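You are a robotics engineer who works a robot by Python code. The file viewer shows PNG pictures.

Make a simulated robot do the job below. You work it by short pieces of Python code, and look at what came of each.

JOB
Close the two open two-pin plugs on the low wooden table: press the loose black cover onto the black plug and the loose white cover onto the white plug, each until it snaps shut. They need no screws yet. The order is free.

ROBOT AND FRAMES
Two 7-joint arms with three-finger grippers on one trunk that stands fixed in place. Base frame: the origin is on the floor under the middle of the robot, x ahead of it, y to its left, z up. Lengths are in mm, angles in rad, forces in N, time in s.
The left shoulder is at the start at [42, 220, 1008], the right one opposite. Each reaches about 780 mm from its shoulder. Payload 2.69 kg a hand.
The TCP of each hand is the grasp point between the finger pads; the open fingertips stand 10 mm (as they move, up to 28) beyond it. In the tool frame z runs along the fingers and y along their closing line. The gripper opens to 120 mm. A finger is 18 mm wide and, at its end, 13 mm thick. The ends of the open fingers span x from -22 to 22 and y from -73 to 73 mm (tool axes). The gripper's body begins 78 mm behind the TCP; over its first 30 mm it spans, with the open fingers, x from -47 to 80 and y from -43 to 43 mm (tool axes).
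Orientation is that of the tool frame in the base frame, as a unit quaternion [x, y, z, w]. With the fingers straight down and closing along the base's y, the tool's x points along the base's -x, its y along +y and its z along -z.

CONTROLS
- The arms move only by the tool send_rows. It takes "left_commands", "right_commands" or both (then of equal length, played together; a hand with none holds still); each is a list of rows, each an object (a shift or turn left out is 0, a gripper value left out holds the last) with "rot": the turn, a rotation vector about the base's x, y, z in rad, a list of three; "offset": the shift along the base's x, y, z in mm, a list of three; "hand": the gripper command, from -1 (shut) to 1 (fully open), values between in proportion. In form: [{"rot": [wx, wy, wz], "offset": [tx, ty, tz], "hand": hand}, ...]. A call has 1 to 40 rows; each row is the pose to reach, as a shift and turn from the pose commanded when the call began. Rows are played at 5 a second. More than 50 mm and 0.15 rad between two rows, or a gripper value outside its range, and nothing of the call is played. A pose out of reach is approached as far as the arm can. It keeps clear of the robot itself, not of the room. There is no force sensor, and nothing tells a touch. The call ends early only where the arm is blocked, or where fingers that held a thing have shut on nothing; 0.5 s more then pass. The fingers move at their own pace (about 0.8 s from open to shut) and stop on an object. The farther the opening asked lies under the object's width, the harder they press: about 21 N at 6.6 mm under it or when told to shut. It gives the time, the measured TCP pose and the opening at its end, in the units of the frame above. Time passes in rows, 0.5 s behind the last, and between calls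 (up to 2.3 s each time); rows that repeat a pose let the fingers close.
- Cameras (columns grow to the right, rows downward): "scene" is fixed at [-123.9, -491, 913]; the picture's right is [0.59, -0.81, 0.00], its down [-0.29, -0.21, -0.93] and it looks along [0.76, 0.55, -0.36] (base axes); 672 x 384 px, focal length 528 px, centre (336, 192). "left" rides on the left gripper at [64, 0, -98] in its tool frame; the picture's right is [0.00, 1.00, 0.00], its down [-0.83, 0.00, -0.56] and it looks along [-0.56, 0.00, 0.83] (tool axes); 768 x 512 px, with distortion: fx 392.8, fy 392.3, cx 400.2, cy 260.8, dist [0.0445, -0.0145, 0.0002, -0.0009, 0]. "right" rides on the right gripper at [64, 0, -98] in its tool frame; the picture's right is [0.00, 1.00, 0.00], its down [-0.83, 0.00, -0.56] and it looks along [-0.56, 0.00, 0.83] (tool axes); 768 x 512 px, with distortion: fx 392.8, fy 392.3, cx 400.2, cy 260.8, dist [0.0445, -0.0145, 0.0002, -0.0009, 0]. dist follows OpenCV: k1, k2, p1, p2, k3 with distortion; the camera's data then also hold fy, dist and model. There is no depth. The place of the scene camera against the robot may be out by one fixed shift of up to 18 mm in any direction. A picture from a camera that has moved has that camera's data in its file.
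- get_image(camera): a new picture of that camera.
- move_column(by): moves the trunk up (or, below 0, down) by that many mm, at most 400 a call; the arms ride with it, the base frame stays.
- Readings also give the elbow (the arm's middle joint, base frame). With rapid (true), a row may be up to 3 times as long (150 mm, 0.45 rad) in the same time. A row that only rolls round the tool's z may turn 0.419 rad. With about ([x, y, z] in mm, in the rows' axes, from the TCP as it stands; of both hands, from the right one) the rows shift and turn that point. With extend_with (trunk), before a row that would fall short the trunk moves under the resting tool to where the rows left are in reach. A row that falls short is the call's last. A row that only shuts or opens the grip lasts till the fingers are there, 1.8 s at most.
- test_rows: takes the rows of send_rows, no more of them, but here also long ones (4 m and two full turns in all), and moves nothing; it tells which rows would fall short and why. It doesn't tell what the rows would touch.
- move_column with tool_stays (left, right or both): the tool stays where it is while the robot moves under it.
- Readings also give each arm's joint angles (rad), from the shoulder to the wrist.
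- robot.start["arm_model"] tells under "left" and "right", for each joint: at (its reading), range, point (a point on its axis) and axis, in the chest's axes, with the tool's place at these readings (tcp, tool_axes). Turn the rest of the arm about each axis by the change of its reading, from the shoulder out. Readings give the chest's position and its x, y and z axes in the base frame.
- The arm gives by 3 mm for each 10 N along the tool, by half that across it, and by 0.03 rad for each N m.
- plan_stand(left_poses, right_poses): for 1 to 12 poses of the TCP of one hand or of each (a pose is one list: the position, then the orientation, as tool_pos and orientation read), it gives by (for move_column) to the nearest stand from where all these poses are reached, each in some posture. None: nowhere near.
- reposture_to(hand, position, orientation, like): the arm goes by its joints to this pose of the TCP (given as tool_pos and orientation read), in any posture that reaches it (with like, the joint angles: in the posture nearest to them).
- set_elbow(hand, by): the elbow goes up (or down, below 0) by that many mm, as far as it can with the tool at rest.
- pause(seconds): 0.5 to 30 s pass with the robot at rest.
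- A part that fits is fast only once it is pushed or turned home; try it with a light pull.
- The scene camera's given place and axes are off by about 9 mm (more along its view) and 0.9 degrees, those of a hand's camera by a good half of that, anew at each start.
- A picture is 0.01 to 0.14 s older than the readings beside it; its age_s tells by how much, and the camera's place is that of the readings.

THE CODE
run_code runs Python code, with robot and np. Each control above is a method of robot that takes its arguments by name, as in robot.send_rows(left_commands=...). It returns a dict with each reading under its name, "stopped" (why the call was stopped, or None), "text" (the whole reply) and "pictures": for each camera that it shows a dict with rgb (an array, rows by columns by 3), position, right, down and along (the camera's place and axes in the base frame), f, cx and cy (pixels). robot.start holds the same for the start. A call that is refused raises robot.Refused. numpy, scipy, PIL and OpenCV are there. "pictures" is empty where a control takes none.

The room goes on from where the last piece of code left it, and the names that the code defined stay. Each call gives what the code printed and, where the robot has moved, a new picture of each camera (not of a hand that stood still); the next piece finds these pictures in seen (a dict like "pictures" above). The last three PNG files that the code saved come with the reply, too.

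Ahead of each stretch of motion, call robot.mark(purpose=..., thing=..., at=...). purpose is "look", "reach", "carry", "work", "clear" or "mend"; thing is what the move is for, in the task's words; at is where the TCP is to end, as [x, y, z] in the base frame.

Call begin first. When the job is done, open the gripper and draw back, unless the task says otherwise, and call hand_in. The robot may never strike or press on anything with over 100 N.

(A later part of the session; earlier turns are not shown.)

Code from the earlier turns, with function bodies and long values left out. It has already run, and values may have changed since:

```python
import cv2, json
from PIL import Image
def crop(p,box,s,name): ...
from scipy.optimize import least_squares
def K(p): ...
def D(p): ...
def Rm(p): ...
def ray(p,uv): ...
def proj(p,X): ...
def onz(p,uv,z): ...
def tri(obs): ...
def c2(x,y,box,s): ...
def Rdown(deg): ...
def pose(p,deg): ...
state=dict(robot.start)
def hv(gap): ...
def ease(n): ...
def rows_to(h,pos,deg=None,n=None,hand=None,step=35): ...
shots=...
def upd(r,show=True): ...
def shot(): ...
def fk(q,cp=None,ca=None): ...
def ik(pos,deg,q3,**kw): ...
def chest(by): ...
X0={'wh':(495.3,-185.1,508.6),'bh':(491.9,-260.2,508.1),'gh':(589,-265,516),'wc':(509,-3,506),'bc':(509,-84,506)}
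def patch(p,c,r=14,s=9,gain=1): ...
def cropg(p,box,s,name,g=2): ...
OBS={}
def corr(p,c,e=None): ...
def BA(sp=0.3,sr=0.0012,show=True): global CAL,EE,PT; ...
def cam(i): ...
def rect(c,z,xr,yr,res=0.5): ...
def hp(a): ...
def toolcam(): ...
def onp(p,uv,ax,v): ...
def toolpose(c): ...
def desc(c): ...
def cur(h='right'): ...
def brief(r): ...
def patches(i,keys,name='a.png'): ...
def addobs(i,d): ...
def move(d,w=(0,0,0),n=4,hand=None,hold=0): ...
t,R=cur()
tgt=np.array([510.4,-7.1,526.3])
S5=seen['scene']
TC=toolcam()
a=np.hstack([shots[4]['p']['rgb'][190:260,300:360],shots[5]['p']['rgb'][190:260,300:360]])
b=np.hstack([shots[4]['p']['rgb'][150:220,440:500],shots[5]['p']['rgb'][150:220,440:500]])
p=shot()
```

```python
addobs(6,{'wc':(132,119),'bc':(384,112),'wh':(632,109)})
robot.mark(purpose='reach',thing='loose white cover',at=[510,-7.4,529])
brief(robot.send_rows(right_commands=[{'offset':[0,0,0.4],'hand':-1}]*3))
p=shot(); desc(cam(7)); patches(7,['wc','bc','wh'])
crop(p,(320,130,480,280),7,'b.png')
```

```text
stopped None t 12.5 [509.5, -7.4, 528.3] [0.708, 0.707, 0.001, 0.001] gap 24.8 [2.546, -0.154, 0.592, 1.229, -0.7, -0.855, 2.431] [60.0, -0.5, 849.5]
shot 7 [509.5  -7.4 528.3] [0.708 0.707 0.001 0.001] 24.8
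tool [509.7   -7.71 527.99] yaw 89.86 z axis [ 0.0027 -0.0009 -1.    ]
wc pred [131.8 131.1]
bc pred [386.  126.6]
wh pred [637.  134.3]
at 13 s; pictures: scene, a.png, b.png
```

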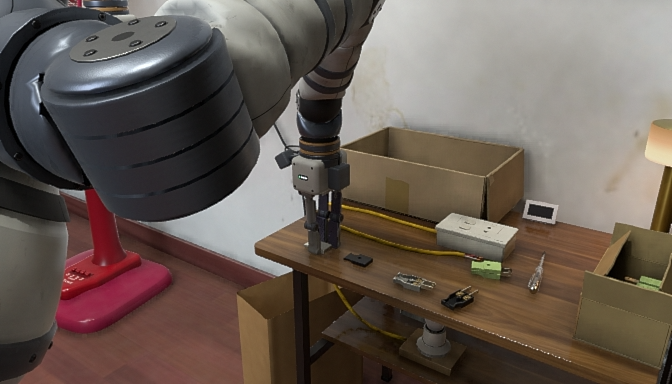

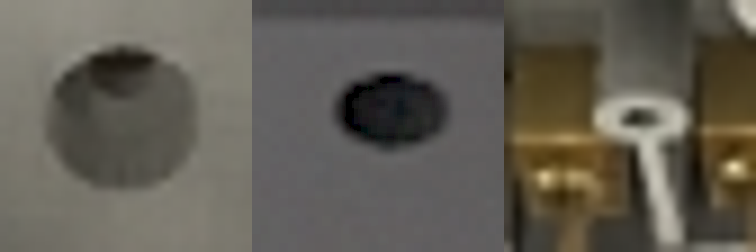

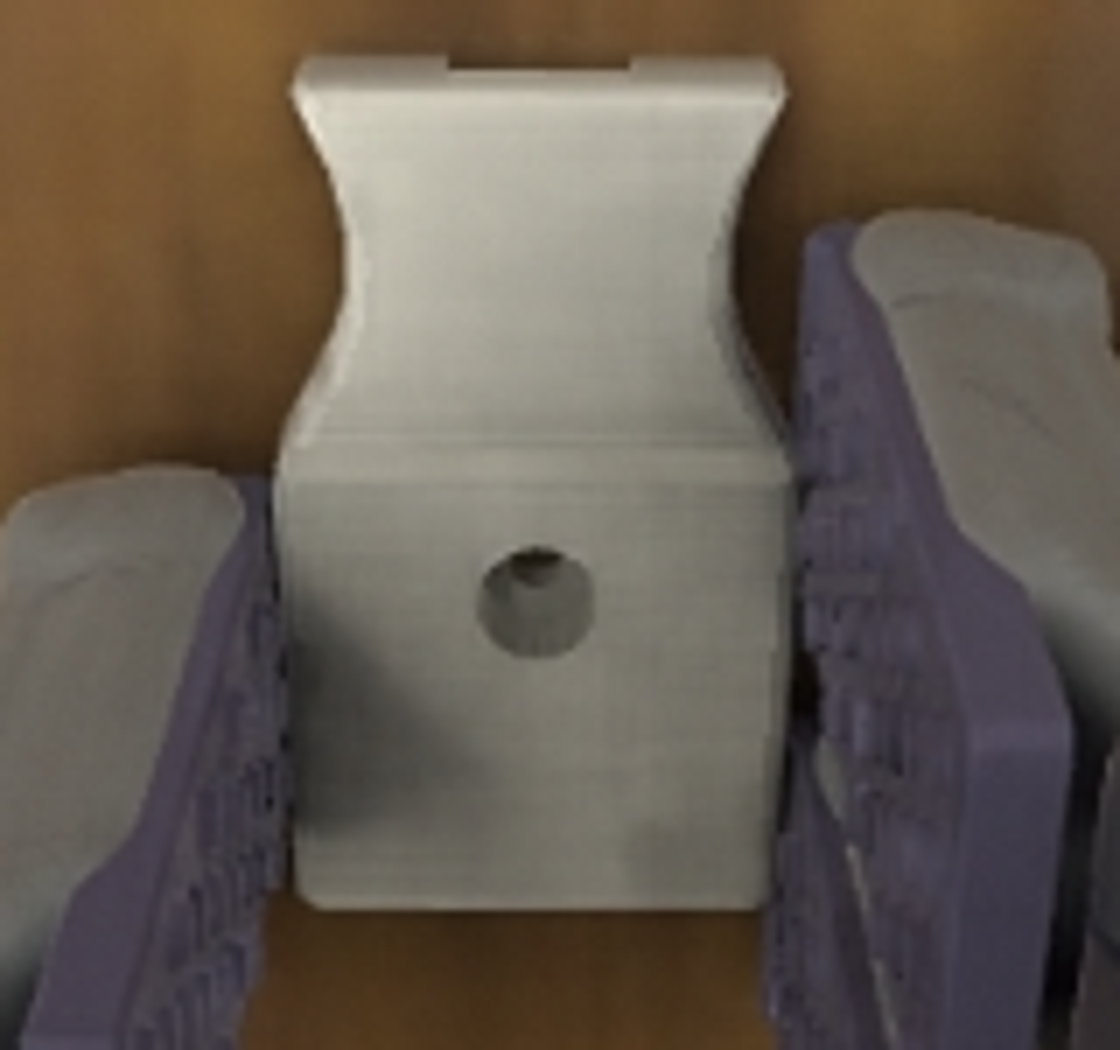

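```python
addobs(7,{'bc':(391,111),'wh':(640,117)})
BA(0.5,0.0025); TC=toolcam(); print(TC['position'])
for i in (5,6,7): desc(cam(i))
def relw(c,X):
    t,R=toolpose(c); return R.T@(np.array(X)-t)
zc=PT['wc'][2]; ZT=zc-6.7
hole=onz(cam(7),c2(537,603,(320,130),7),zc)
fr=[onz(cam(7),c2(*q,(320,130),7),zc) for q in [(298,908),(773,910)]]
tl=[onz(cam(7),c2(*q,(320,130),7),ZT) for q in [(299,57),(779,59)]]
ax=np.mean(tl,0)-np.mean(fr,0); ycov=np.degrees(np.arctan2(ax[1],ax[0])); print(hole,fr,tl,ycov)
Hh=relw(cam(7),hole); print('hole in tool',Hh)
zr=PT['wh'][2]
wp=np.array([onz(cam(2),c2(*q,(490,120),7),zr) for q in [(213,525),(420,760),(783,106),(961,350)]])
ax=wp[2:].mean(0)-wp[:2].mean(0); ywp=np.degrees(np.arctan2(ax[1],ax[0])); print(wp,ywp)
t,R=cur(); Rn=R.as_matrix(); ytool=np.degrees(np.arctan2(Rn[1,0],Rn[0,0]))
yaw=ytool+ywp-ycov; seat=PT['wh']+[0,0,6.7]-Rdown(yaw).apply(Hh); print(yaw,seat)
def arc(tgt,yaw,lift,n,hand=None):
    t,R=cur(); d=np.array(tgt)-t; w=(Rdown(yaw)*R.inv()).as_rotvec()
    P0=np.zeros(3);P1=np.array([0,0,lift]);P2=np.array([d[0],d[1],lift]);rows=[]
    for s in ease(n):
        o=3*(1-s)**2*s*P1+3*(1-s)*s*s*P2+s**3*d; u=s*s*(3-2*s)
        r={'offset':o.tolist(),'rot':(w*u).tolist()}
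        if hand is not None: r['hand']=hand
        rows.append(r)
    return rows
rr=arc(seat+[0,0,20],yaw,55,12); print(np.round([r['offset'] for r in rr],1))
tx=robot.test_rows(right_commands=rr)['text']; print(tx)
if 'every row' in tx:
    robot.mark(purpose='carry',thing='loose white cover',at=(seat+[0,0,20]).tolist())
    brief(robot.send_rows(right_commands=rr)); p=shot(); desc(cam(8)); patches(8,['bh','gh'])
    crop(p,(320,100,480,280),6,'b.png')
```

```text
cost 6.075918419052252 cal [-0.0069 -0.0006  0.005   1.6686 -0.1148 -0.2798] sd [0.0028 0.0038 0.0047 1.7193 2.2083 3.2842]
[[ 0.76  0.25 -0.62  0.02  0.09 -0.03]
 [-1.42  0.57 -0.26 -0.09 -0.15  0.02]
 [-0.08 -0.95  1.07  0.01  0.07  0.27]
 [ 0.74  0.25  1.36 -0.01 -0.12 -0.09]
 [ 2.28  0.55 -0.48 -0.22  0.25 -0.19]
 [ 1.48 -1.41 -1.13  0.5  -0.03 -0.42]
 [-1.21  0.28  0.35 -0.09 -0.01  0.26]
 [-1.35  0.41  0.27 -0.11 -0.1   0.18]]
bc [509.9  -84.46 507.44] [1.18 1.26 3.78]
bh [ 490.51 -259.3   509.75] [1.03 1.23 3.87]
gh [ 587.72 -264.57  516.77] [0.9  0.92 3.88]
wc [509.97  -4.41 507.03] [1.45 1.42 3.9 ]
wh [ 493.98 -184.38  509.79] [1.01 1.26 3.81]
res 0.19848852083373458
[ 63.82306492   0.79965033 -98.05985652]
tool [511.07  -6.52 528.64] yaw 89.91 z axis [-0.001   0.0007 -1.    ]
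tool [509.44  -7.78 528.3 ] yaw 89.9 z axis [ 0.0018 -0.002  -1.    ]
tool [509.53  -7.86 528.32] yaw 89.89 z axis [ 0.002 -0.002 -1.   ]
[509.41449863  -4.49419776 507.0280236 ] [array([497.06011058, -22.23206311, 507.0280236 ]), array([521.69445951, -22.17455767, 507.0280236 ])] [array([498.54557195,  19.560732  , 500.3280236 ]), array([520.29835102,  19.65005159, 500.3280236 ])] 89.93877421380427
hole in tool [ 3.4119958  -0.16788395 21.28027961]
[[ 483.45960916 -203.37117748  509.79061536]
 [ 507.83559482 -201.09945804  509.79061536]
 [ 481.18929342 -161.53878266  509.79061536]
 [ 502.67792188 -159.65614897  509.79061536]] 95.09715366947799
95.0472087264468 [ 494.44977704 -187.75926427  537.77089497]
[[  -0.1   -1.4    8.1]
 [  -0.6   -7.2   17.5]
 [  -1.6  -19.3   27. ]
 [  -3.2  -38.    35.2]
 [  -5.2  -62.4   41.3]
 [  -7.5  -89.9   44.9]
 [  -9.9 -117.5   46. ]
 [ -11.9 -141.9   44.7]
 [ -13.5 -160.6   41.6]
 [ -14.5 -172.7   37.5]
 [ -15.  -178.5   33.2]
 [ -15.1 -179.9   29.5]]
every row is in reach
stopped None t 15.3 [494.5, -187.3, 558.6] [0.675, 0.738, -0.002, 0.002] gap 24.8 [2.756, 0.311, 0.464, 1.639, -0.874, -0.764, 2.19] [59.6, 0.7, 849.6]
shot 8 [ 494.5 -187.3  558.6] [ 0.675  0.738 -0.002  0.002] 24.8
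tool [ 494.71 -188.2   558.75] yaw 95.19 z axis [-0.0001 -0.0069 -1.    ]
bh pred [134.1 126.6]
gh pred [381.2 131.2]
at 15 s; pictures: scene, right, a.png, b.png
```

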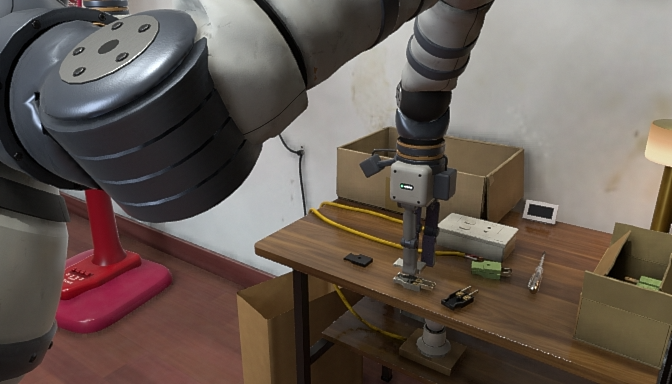

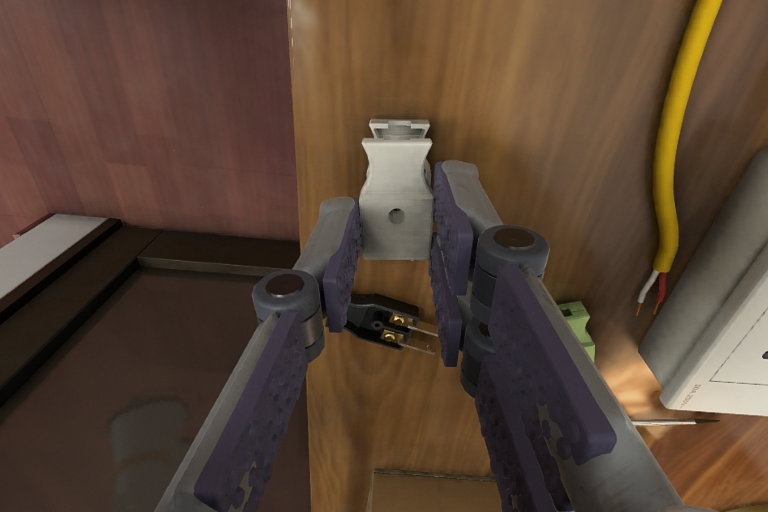

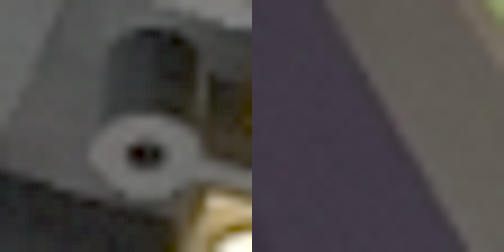

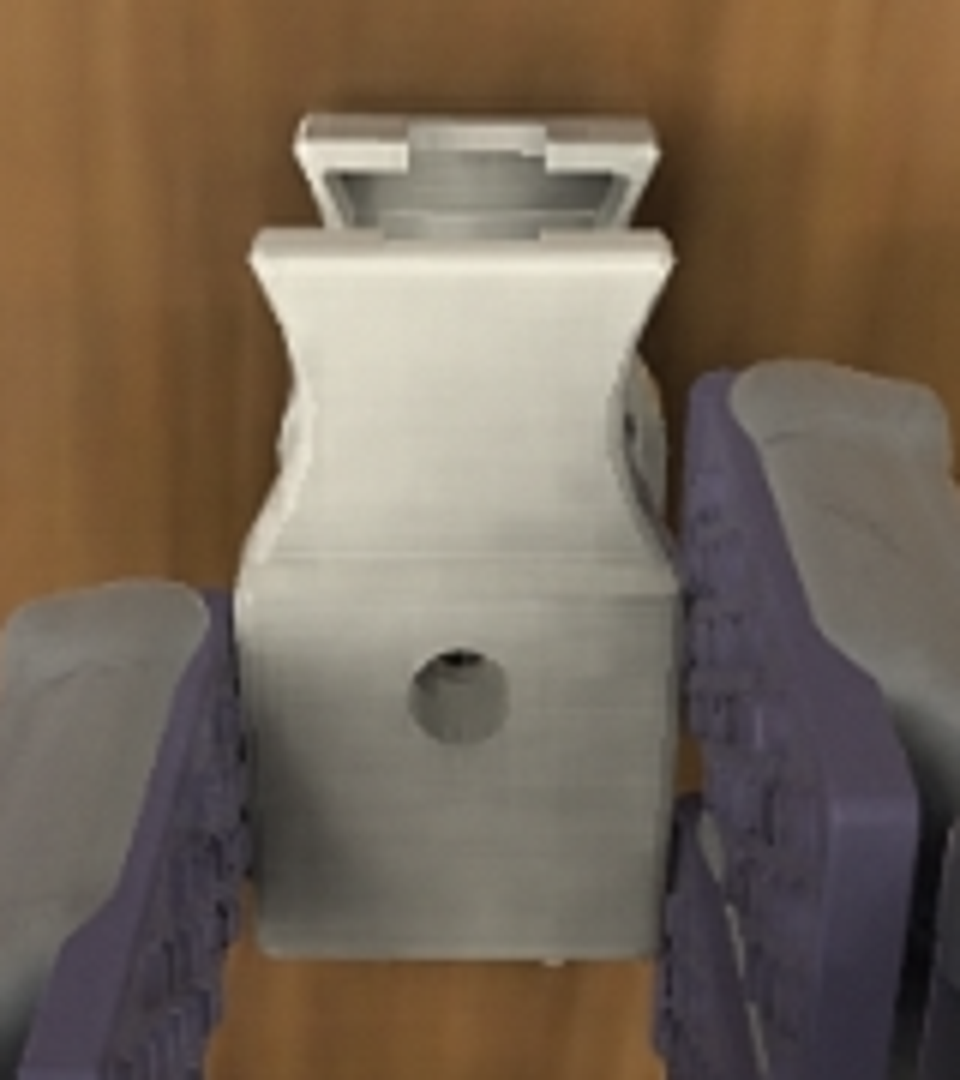

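```python
addobs(8,{'bh':(144,153.5)})
X0['wt1']=wp[2];X0['wt2']=wp[3]
OBS[2,'wt1']=np.array(c2(783,106,(490,120),7));OBS[2,'wt2']=np.array(c2(961,350,(490,120),7))
OBS[8,'wt1']=np.array(c2(293,146,(320,100),6));OBS[8,'wt2']=np.array(c2(662,150,(320,100),6))
BA(0.5,0.0025); TC=toolcam(); desc(cam(7)); desc(cam(8))
# cover in tool frame
t7,R7=toolpose(cam(7)); zc=PT['wc'][2]
zt=t7[2]-zc; print('top depth',zt)
hh=onp(TC,c2(459,697,(320,100),6),2,zt); tt=[onp(TC,c2(*q,(320,100),6),2,zt+6.7) for q in [(256,229),(667,231)]]; ff=[onp(TC,c2(*q,(320,100),6),2,zt) for q in [(256,958),(663,960)]]
print(hh,tt,ff)
t,R=toolpose(cam(8)); print('cover hole',t+R@hh,'tails',[t+R@q for q in tt])
print('plug',PT['wh'],PT['wt1'],PT['wt2'],[onz(cam(8),OBS[8,k],PT['wh'][2]) for k in('wt1','wt2')])
```

```text
cost 10.263917312626058 cal [-0.0056 -0.0028  0.0087  0.1936  0.231  -1.3089] sd [0.0027 0.0033 0.0034 1.3116 2.0793 3.2322]
[[ 0.32  0.45 -0.18 -0.05  0.07  0.03]
 [-1.17 -0.06 -0.29 -0.09 -0.12  0.16]
 [-0.09 -1.64  0.59  0.17 -0.03  0.28]
 [ 0.33  0.08  0.77  0.04 -0.17 -0.01]
 [ 2.04  0.49 -0.74 -0.2   0.18 -0.16]
 [ 1.31 -1.45 -1.39  0.52 -0.09 -0.43]
 [-1.39  0.23  0.11 -0.07 -0.09  0.25]
 [-1.49  0.37  0.13 -0.1  -0.14  0.21]
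 [ 1.51  1.17  2.11 -0.21  0.39 -0.32]]
bc [508.99 -85.05 508.16] [0.96 1.07 3.75]
bh [ 490.18 -260.17  510.99] [0.89 0.94 3.82]
gh [ 587.57 -265.06  518.05] [0.81 0.8  3.83]
wc [508.74  -4.72 507.52] [1.11 1.25 3.87]
wh [ 493.42 -185.18  510.83] [0.88 1.   3.78]
wt1 [ 480.18 -162.46  511.51] [0.92 1.07 3.82]
wt2 [ 502.22 -160.42  510.72] [0.88 1.03 3.84]
res 0.24131867179846722
tool [509.52  -7.81 528.34] yaw 89.87 z axis [ 0.0021 -0.002  -1.    ]
tool [ 494.49 -187.54  558.3 ] yaw 95.3 z axis [-0.0012 -0.0053 -1.    ]
top depth 20.818707920195322
[ 3.06200184 -1.47481701 20.81870792] [array([ 27.19098238, -12.51826334,  27.51870792]), array([27.41940127,  9.33289855, 27.51870792])] [array([-14.8377981 , -13.6796405 ,  20.81870792]), array([-14.60578461,  11.08396234,  20.81870792])]
cover hole [ 492.71705749 -184.73908476  537.47068102] tails [array([ 479.48289493, -161.76945096,  530.66566277]), array([ 501.21941422, -159.52273187,  530.62779423])]
plug [ 493.42032871 -185.17916355  510.83051946] [ 480.18171428 -162.45740006  511.50681458] [ 502.21585021 -160.4193576   510.71613263] [array([ 480.11072887, -162.60506499,  510.83051946]), array([ 502.25720868, -160.43731905,  510.83051946])]
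at 15 s; pictures: none, as the robot has not moved
```

```python
robot.mark(purpose='carry',thing='loose white cover',at=[495.2,-188.2,541.5])
move((0.75,-0.7,-16.5),(0.002,0,-0.003),n=4)
p=shot(); desc(cam(9)); patches(9,['bh']); crop(p,(345,115,450,205),10,'b.png')
```

```text
stopped None t 16.3 [495.6, -188.8, 542.6] [0.674, 0.739, 0.001, -0.002] gap 24.8 [2.716, 0.312, 0.454, 1.623, -0.88, -0.728, 2.18] [59.6, 0.7, 849.6]
shot 9 [ 495.6 -188.8  542.6] [ 0.674  0.739  0.001 -0.002] 24.8
tool [ 495.59 -189.11  541.82] yaw 95.19 z axis [-0.0011  0.0043 -1.    ]
bh pred [127.3 131. ]
at 16 s; pictures: scene, right, a.png, b.png
```

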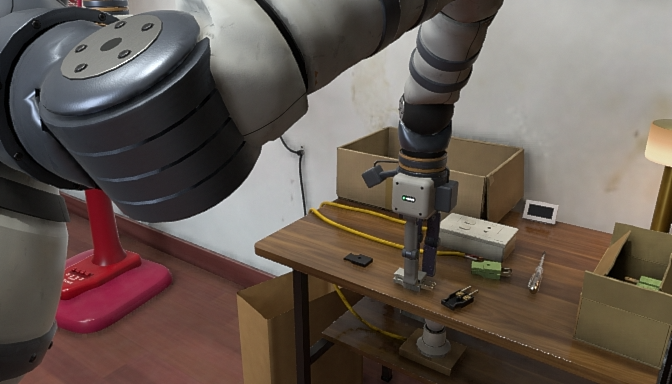

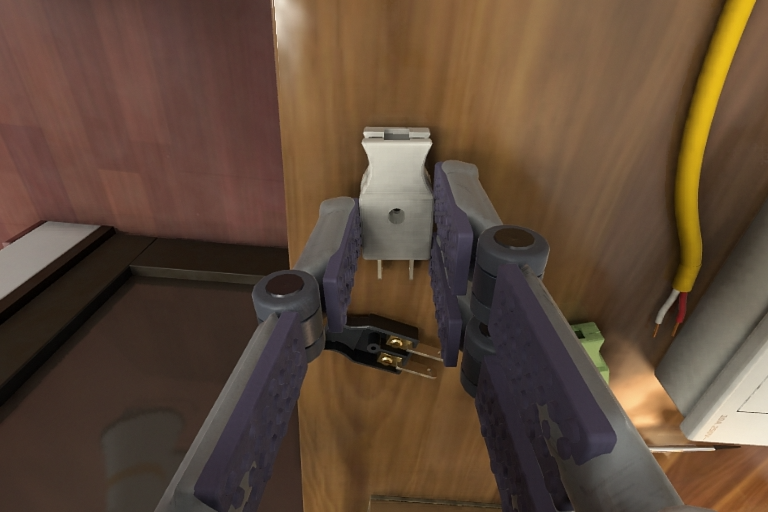

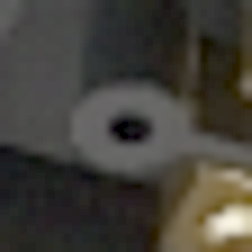

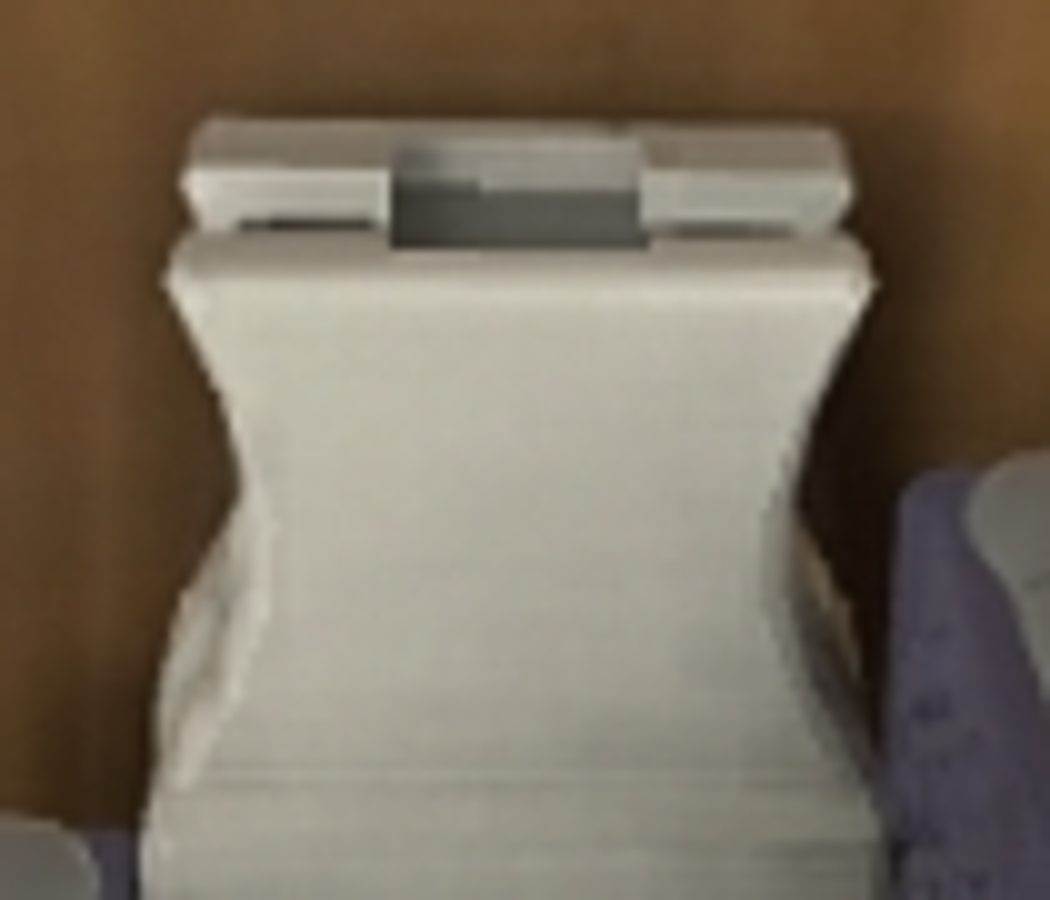

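```python
addobs(9,{'bh':(129,128)})
OBS[9,'wt1']=np.array(c2(178,170,(345,115),10));OBS[9,'wt2']=np.array(c2(854,176,(345,115),10))
BA(0.5,0.0025,False); TC=toolcam(); desc(cam(7)); desc(cam(8)); desc(cam(9))
t7,R7=toolpose(cam(7)); zt=t7[2]-PT['wc'][2]
tt=[onp(TC,c2(*q,(345,115),10),2,zt+6.7) for q in [(178,233),(860,237)]]
t,R=toolpose(cam(9)); print('tails',[t+R@q for q in tt])
print('plug',PT['wh'],[onz(cam(9),OBS[9,k],PT['wh'][2]) for k in('wt1','wt2')])
crop(p,(345,235,450,295),10,'a.png')
print('pins from shot2',[onz(cam(2),c2(*q,(490,120),7),PT['wh'][2]+3) for q in [(80,733),(185,853)]])
```

```text
tool [509.53  -7.78 528.42] yaw 89.88 z axis [ 0.002 -0.002 -1.   ]
tool [ 494.51 -187.29  558.39] yaw 95.28 z axis [-0.001  -0.0058 -1.    ]
tool [ 495.54 -189.36  541.86] yaw 95.19 z axis [-0.0014  0.005  -1.    ]
tails [array([ 480.77193708, -163.39007851,  514.56213642]), array([ 502.40370763, -161.22799537,  514.5437246 ])]
plug [ 493.53399421 -185.12903957  510.91298936] [array([ 480.4256996 , -162.43911961,  510.91298936]), array([ 502.29480501, -160.31168552,  510.91298936])]
pins from shot2 [array([ 489.58643024, -219.37766032,  513.91298936]), array([ 502.3018293 , -218.5086479 ,  513.91298936])]
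at 16 s; pictures: a.png
```

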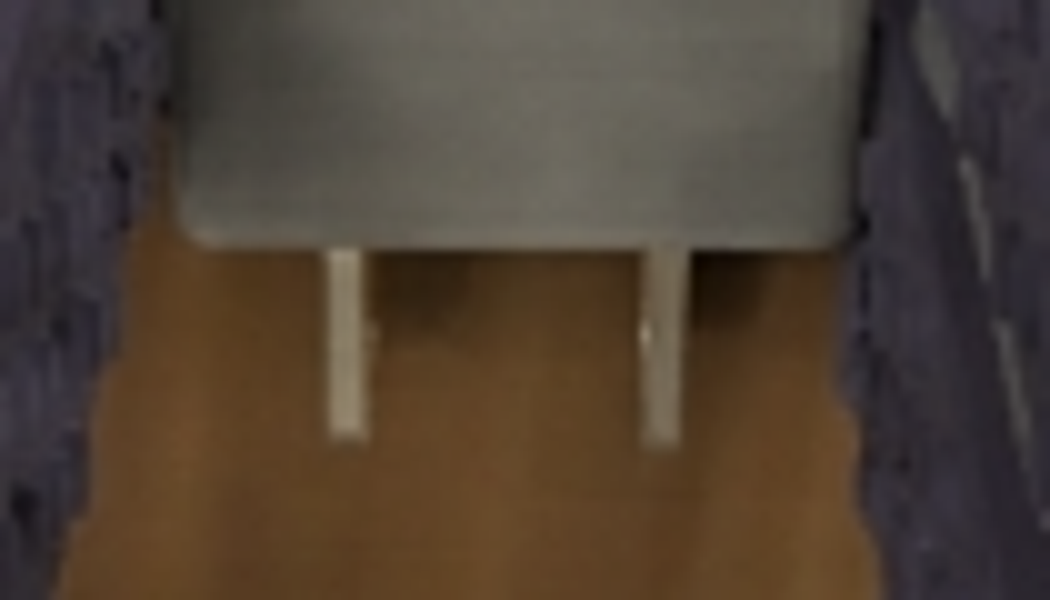

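```python
robot.mark(purpose='carry',thing='loose white cover',at=[495.2,-188.6,538])
brief(robot.send_rows(right_commands=[{'offset':[-0.3,0.7,-1.2]},{'offset':[-0.3,0.7,-2.7]},{'offset':[-0.3,0.7,-4.0]}]))
p=shot(); desc(cam(10)); patches(10,['bh']); crop(p,(345,115,450,205),10,'b.png'); crop(p,(345,235,450,295),10,'c.png')
```

```text
stopped None t 17.4 [494.9, -188.4, 540.1] [0.674, 0.739, 0.001, -0.002] gap 24.8 [2.707, 0.307, 0.45, 1.618, -0.88, -0.721, 2.182] [59.5, 0.7, 849.7]
shot 10 [ 494.9 -188.4  540.1] [ 0.674  0.739  0.001 -0.002] 24.8
tool [ 495.58 -186.85  539.36] yaw 95.25 z axis [ 0.0002  0.0035 -1.    ]
bh pred [128.6 133. ]
at 17 s; pictures: scene, right, a.png, b.png, c.png
```

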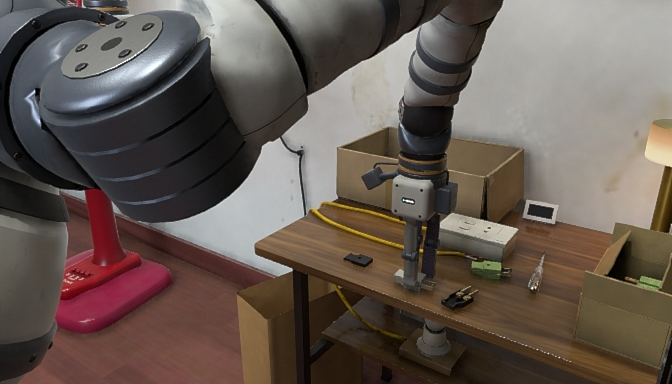

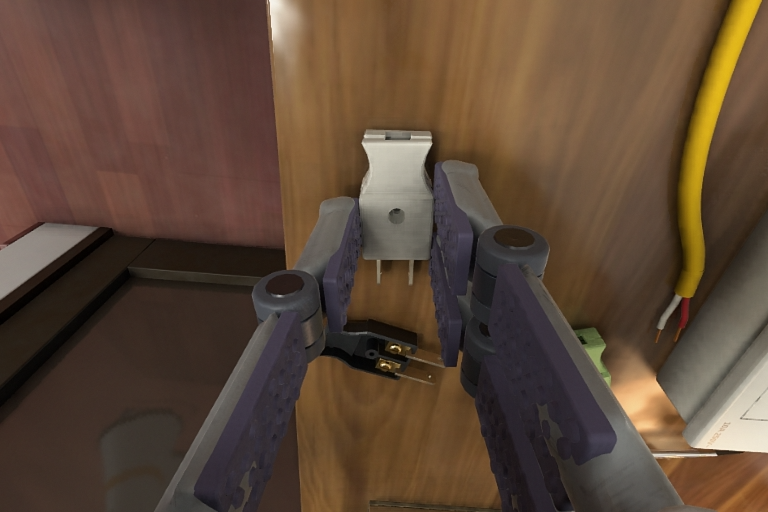

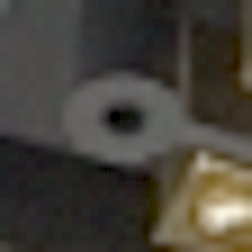

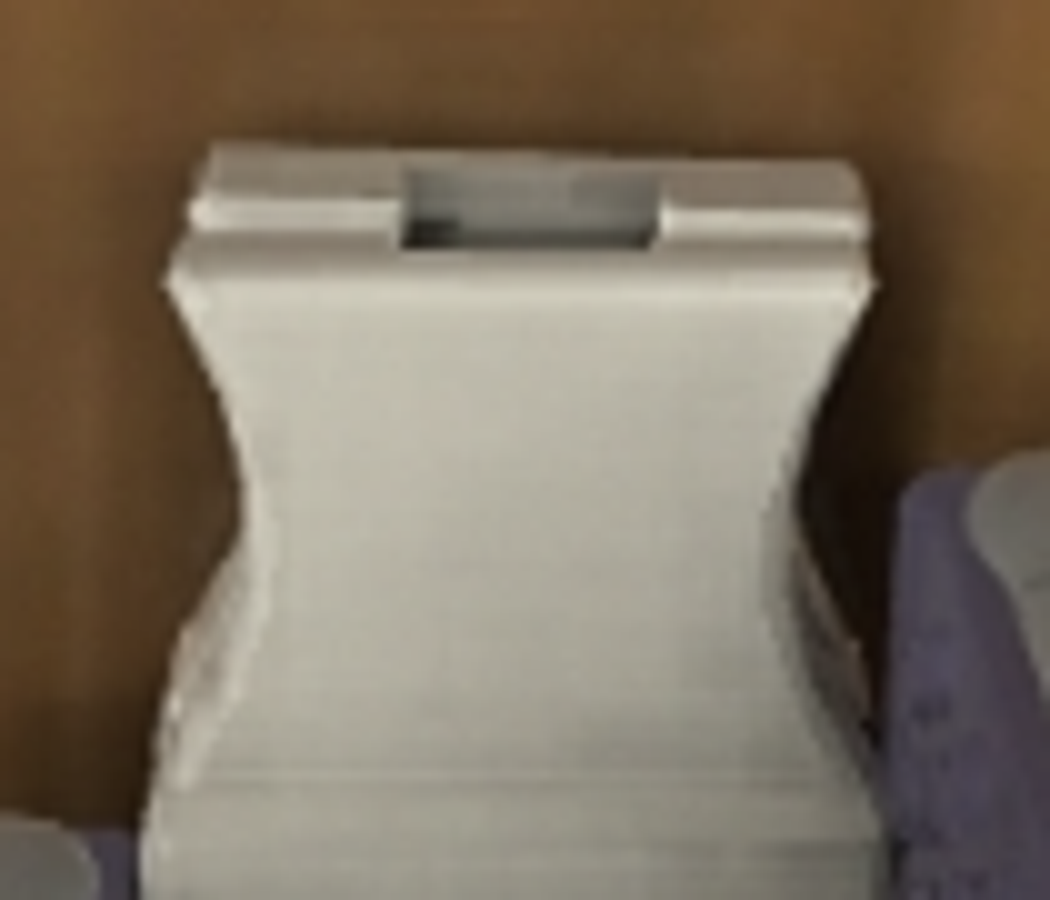

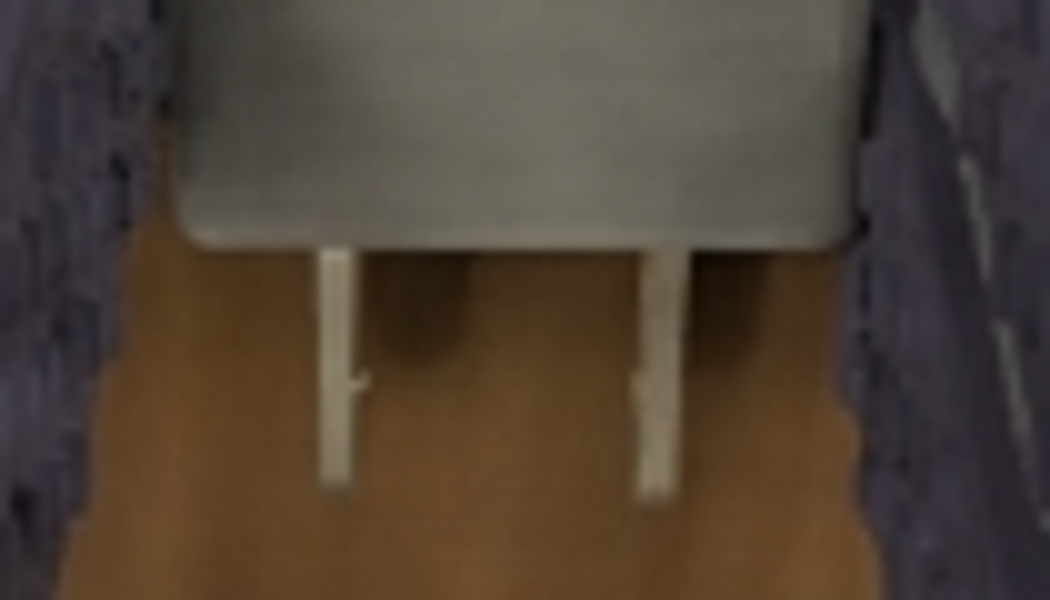

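```python
def gray(p): 
    g=np.log(p['rgb'].astype(np.float32).mean(2)+8); g=cv2.GaussianBlur(g,(0,0),1.0)-cv2.GaussianBlur(g,(0,0),6); return g
ZT=PT['wc'][2]-6.7
def relpose(ca,cb,polys,z=None):
    z=ZT if z is None else z
    m=np.zeros((512,768),np.uint8)
    for po in polys: cv2.fillPoly(m,[np.array(po,np.int32)],1)
    v,u=np.nonzero(m); k=(u%2==0)&(v%2==0); u=u[k];v=v[k]
    n=cv2.undistortPoints(np.c_[u,v].astype(float)[:,None],K(ca),D(ca))[:,0]
    d=np.c_[n,np.ones(len(n))]@Rm(ca); X=ca['position']+d*((z-ca['position'][2])/d[:,2])[:,None]
    from scipy.ndimage import map_coordinates as mc
    ga=gray(ca)[v,u]; gb=gray(cb)
    def f(e):
        uv=proj(corr(cb,np.zeros(6),np.r_[e[:3]/200,e[3:]]),X); return np.r_[(mc(gb,[uv[:,1],uv[:,0]],order=1,mode='nearest')-ga)/0.02,e*1.5]
    def jac(e):
        return np.array([(f(e+0.1*a)-f(e-0.1*a))/0.2 for a in np.eye(6)]).T
    s=least_squares(f,np.zeros(6),jac=jac,loss='soft_l1'); e=s.x
    return corr(cb,np.zeros(6),np.r_[e[:3]/200,e[3:]])
polysW=[[(300,15),(670,15),(650,150),(635,290),(570,290),(560,215),(490,145),(450,100),(345,100),(340,180),(300,215)],[(325,400),(450,400),(470,480),(320,480)]]
c9=cam(9); c10=relpose(c9,cam(10),polysW); desc(c9); desc(c10); desc(relpose(c9,cam(8),polysW))
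t,R=toolpose(c10); print('tails',[t+R@q for q in tt])
print('plug',[onz(c10,c2(*q,(345,115),10),PT['wh'][2]) for q in [(188,197),(872,211)]])
crop(seen['scene'],(380,255,450,305),14,'a.png')
```

```text
tool [ 495.54 -189.36  541.86] yaw 95.19 z axis [-0.0014  0.005  -1.    ]
tool [ 495.99 -188.92  538.71] yaw 95.19 z axis [ 0.0002  0.006  -1.    ]
tool [ 494.6  -187.79  558.04] yaw 95.19 z axis [-0.002 -0.006 -1.   ]
tails [array([ 481.26601043, -162.93117802,  511.41612535]), array([ 502.89784532, -160.76972214,  511.4324863 ])]
plug [array([ 481.49379668, -161.91392886,  510.91298936]), array([ 503.21234097, -160.06326642,  510.91298936])]
at 17 s; pictures: a.png
```

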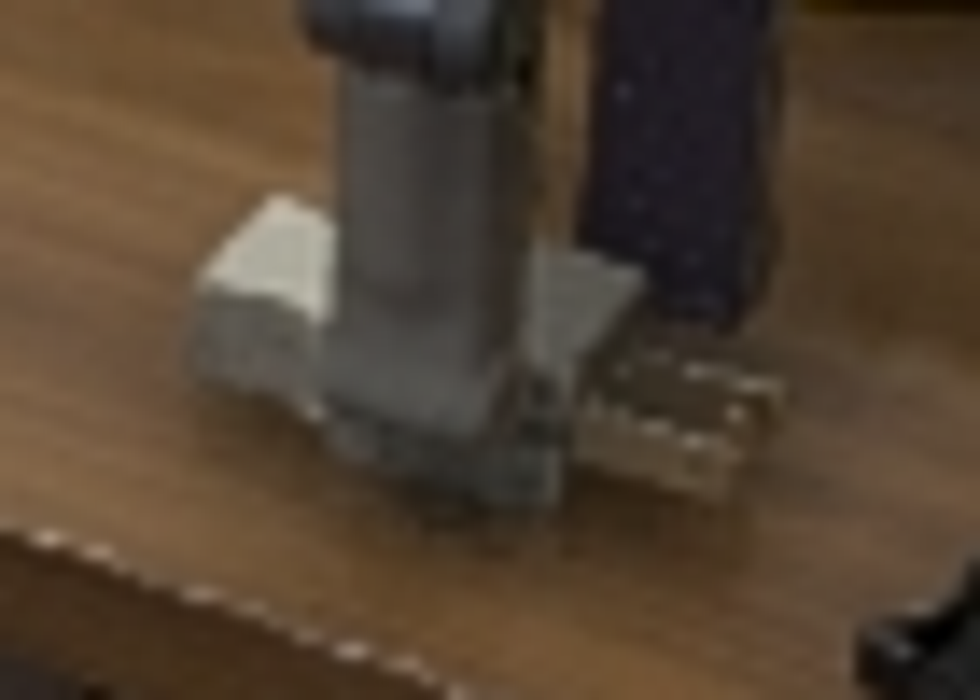

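```python
robot.mark(purpose='work',thing='loose white cover',at=[495.5,-188.5,537.5])
move((0,0.4,-6),n=4)
p=shot(); c11=relpose(c9,cam(11),polysW); desc(c11); crop(p,(345,115,450,205),10,'b.png'); crop(p,(345,195,450,295),10,'c.png')
```

```text
stopped None t 18.4 [496.1, -187.6, 539.0] [0.674, 0.739, 0.004, 0.001] gap 24.8 [2.707, 0.302, 0.445, 1.62, -0.883, -0.71, 2.187] [58.7, -0.2, 849.1]
shot 11 [ 496.1 -187.6  539. ] [0.674 0.739 0.004 0.001] 24.8
tool [ 496.01 -188.35  537.68] yaw 95.17 z axis [ 0.0044  0.0038 -1.    ]
at 18 s; pictures: scene, b.png, c.png
```

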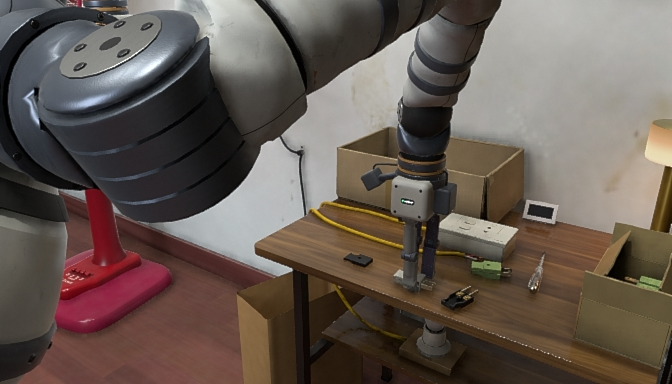

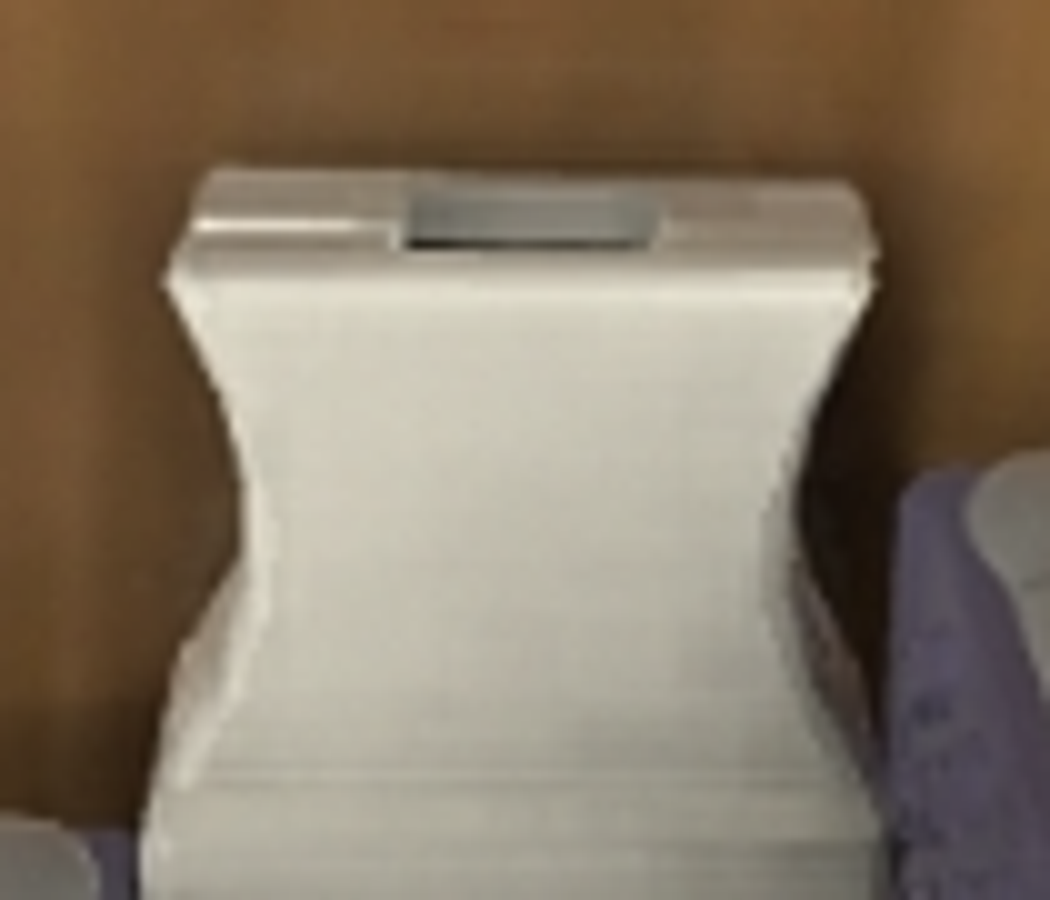

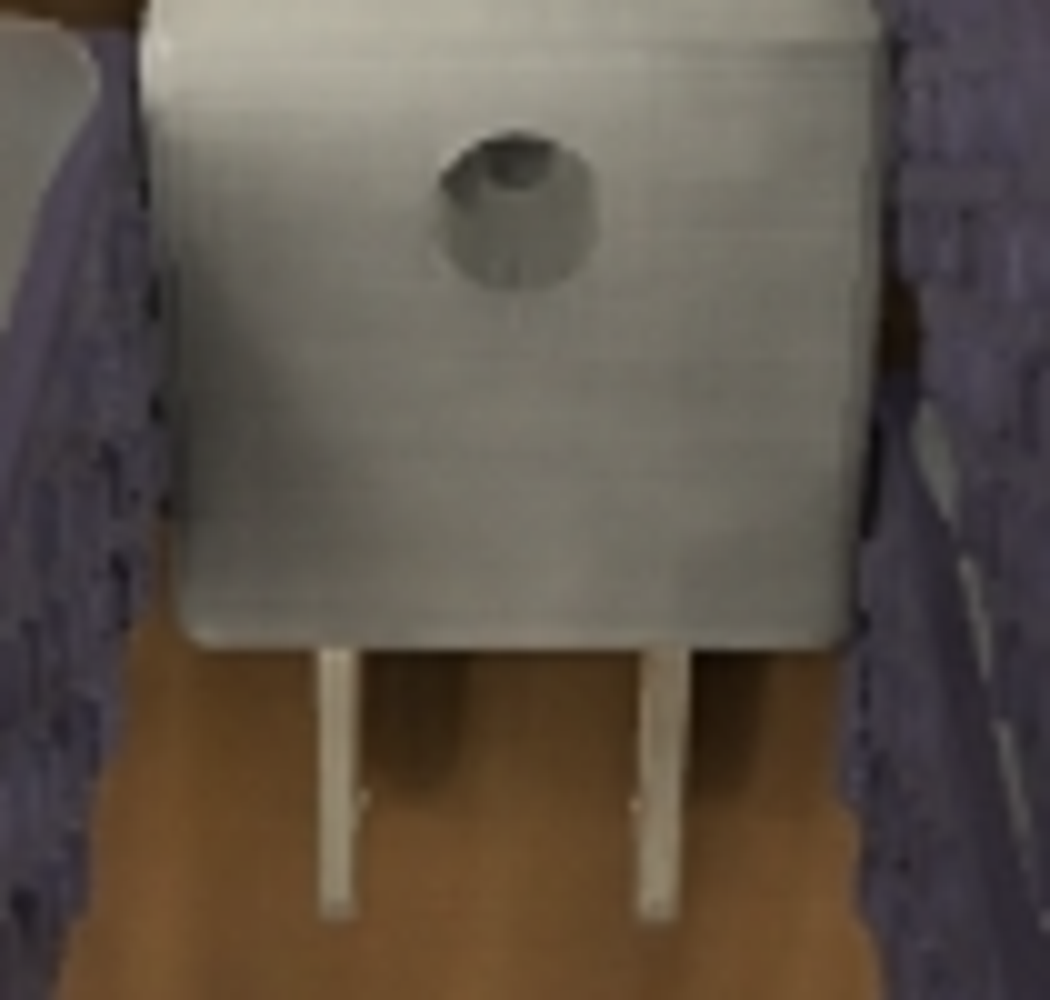

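```python
robot.mark(purpose='work',thing='loose white cover',at=[495.5,-188.5,537.5])
move((0,0,-3.5),n=3)
p=shot(); c12=relpose(c9,cam(12),polysW); desc(c12); crop(p,(345,115,450,205),10,'b.png'); crop(p,(345,195,450,295),10,'c.png')
```

```text
stopped None t 19.0 [496.1, -187.2, 538.9] [0.674, 0.739, 0.003, 0.001] gap 24.8 [2.705, 0.3, 0.445, 1.62, -0.881, -0.71, 2.187] [58.4, -0.1, 849.1]
shot 12 [ 496.1 -187.2  538.9] [0.674 0.739 0.003 0.001] 24.8
tool [ 495.94 -188.05  537.58] yaw 95.22 z axis [ 0.006   0.0034 -1.    ]
at 19 s; pictures: scene, b.png, c.png
```

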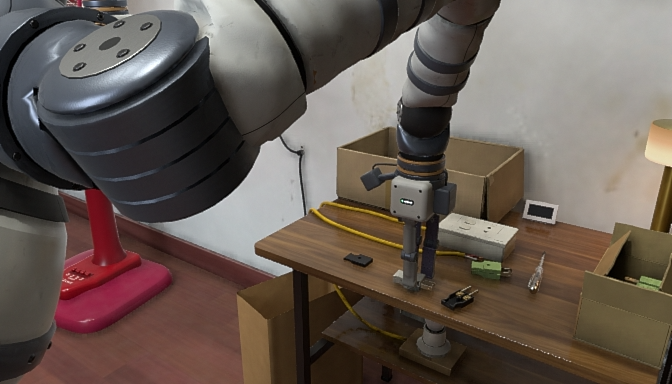

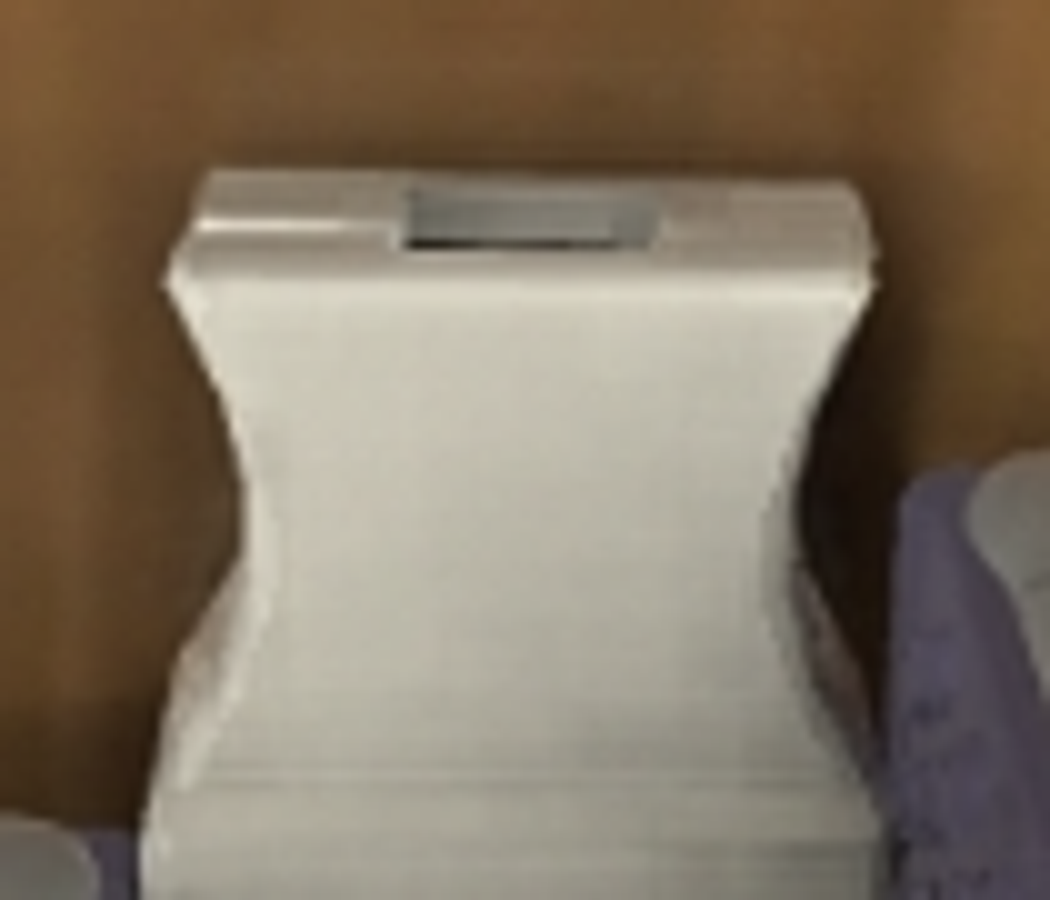

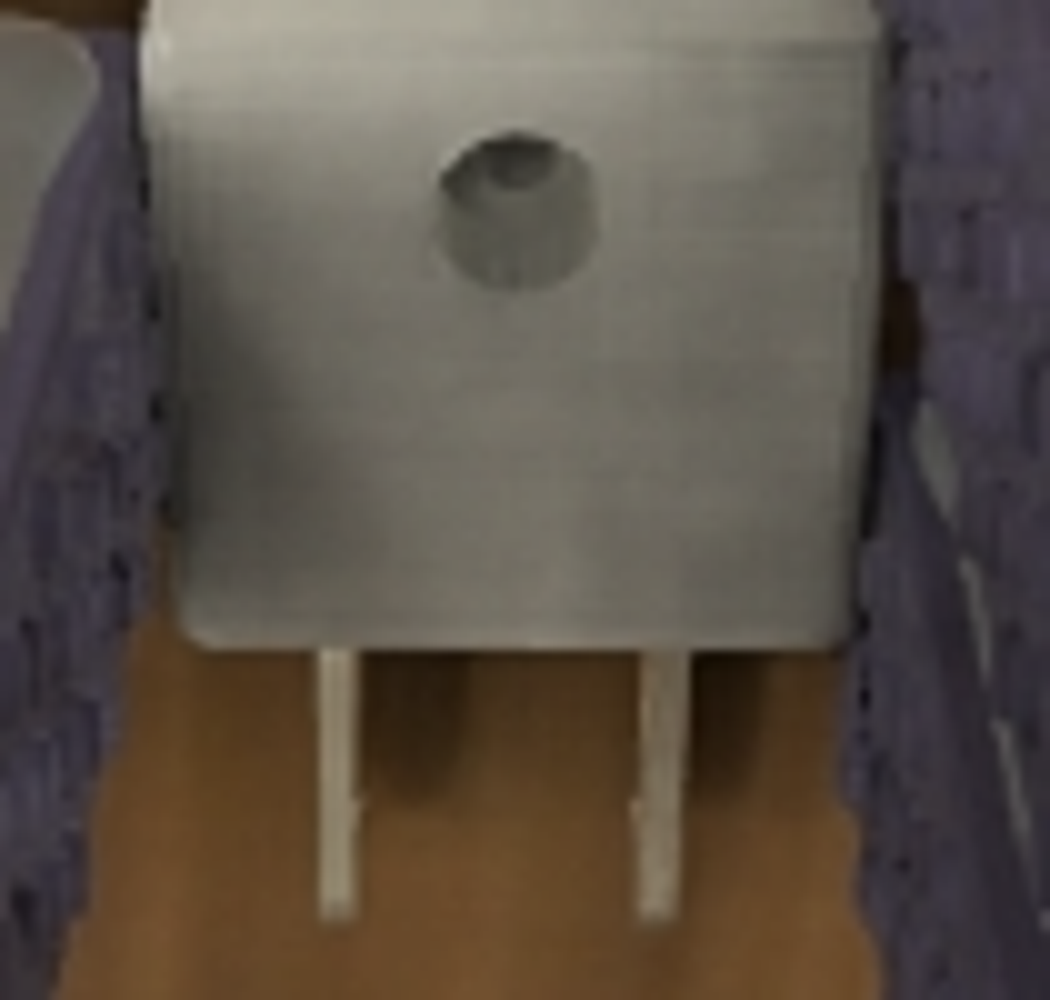

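```python
robot.mark(purpose='work',thing='white cover on the white plug',at=[495.5,-188.3,544])
move((0,0,15.5),n=4)
p=shot(); c13=relpose(c9,cam(13),polysW); desc(c13); crop(p,(345,115,450,205),10,'b.png'); crop(p,(345,195,450,295),10,'c.png')
crop(robot.get_image(camera='scene')['pictures']['scene'],(380,255,450,305),14,'a.png')
```

```text
stopped None t 20.2 [494.1, -188.8, 543.2] [0.675, 0.738, 0.001, -0.002] gap 24.8 [2.724, 0.305, 0.447, 1.628, -0.867, -0.723, 2.178] [60.7, 0.0, 850.1]
shot 13 [ 494.1 -188.8  543.2] [ 0.675  0.738  0.001 -0.002] 24.8
tool [ 494.91 -188.35  543.79] yaw 95.17 z axis [-0.0004  0.0056 -1.    ]
at 20 s; pictures: scene, right, b.png, c.png, a.png
```

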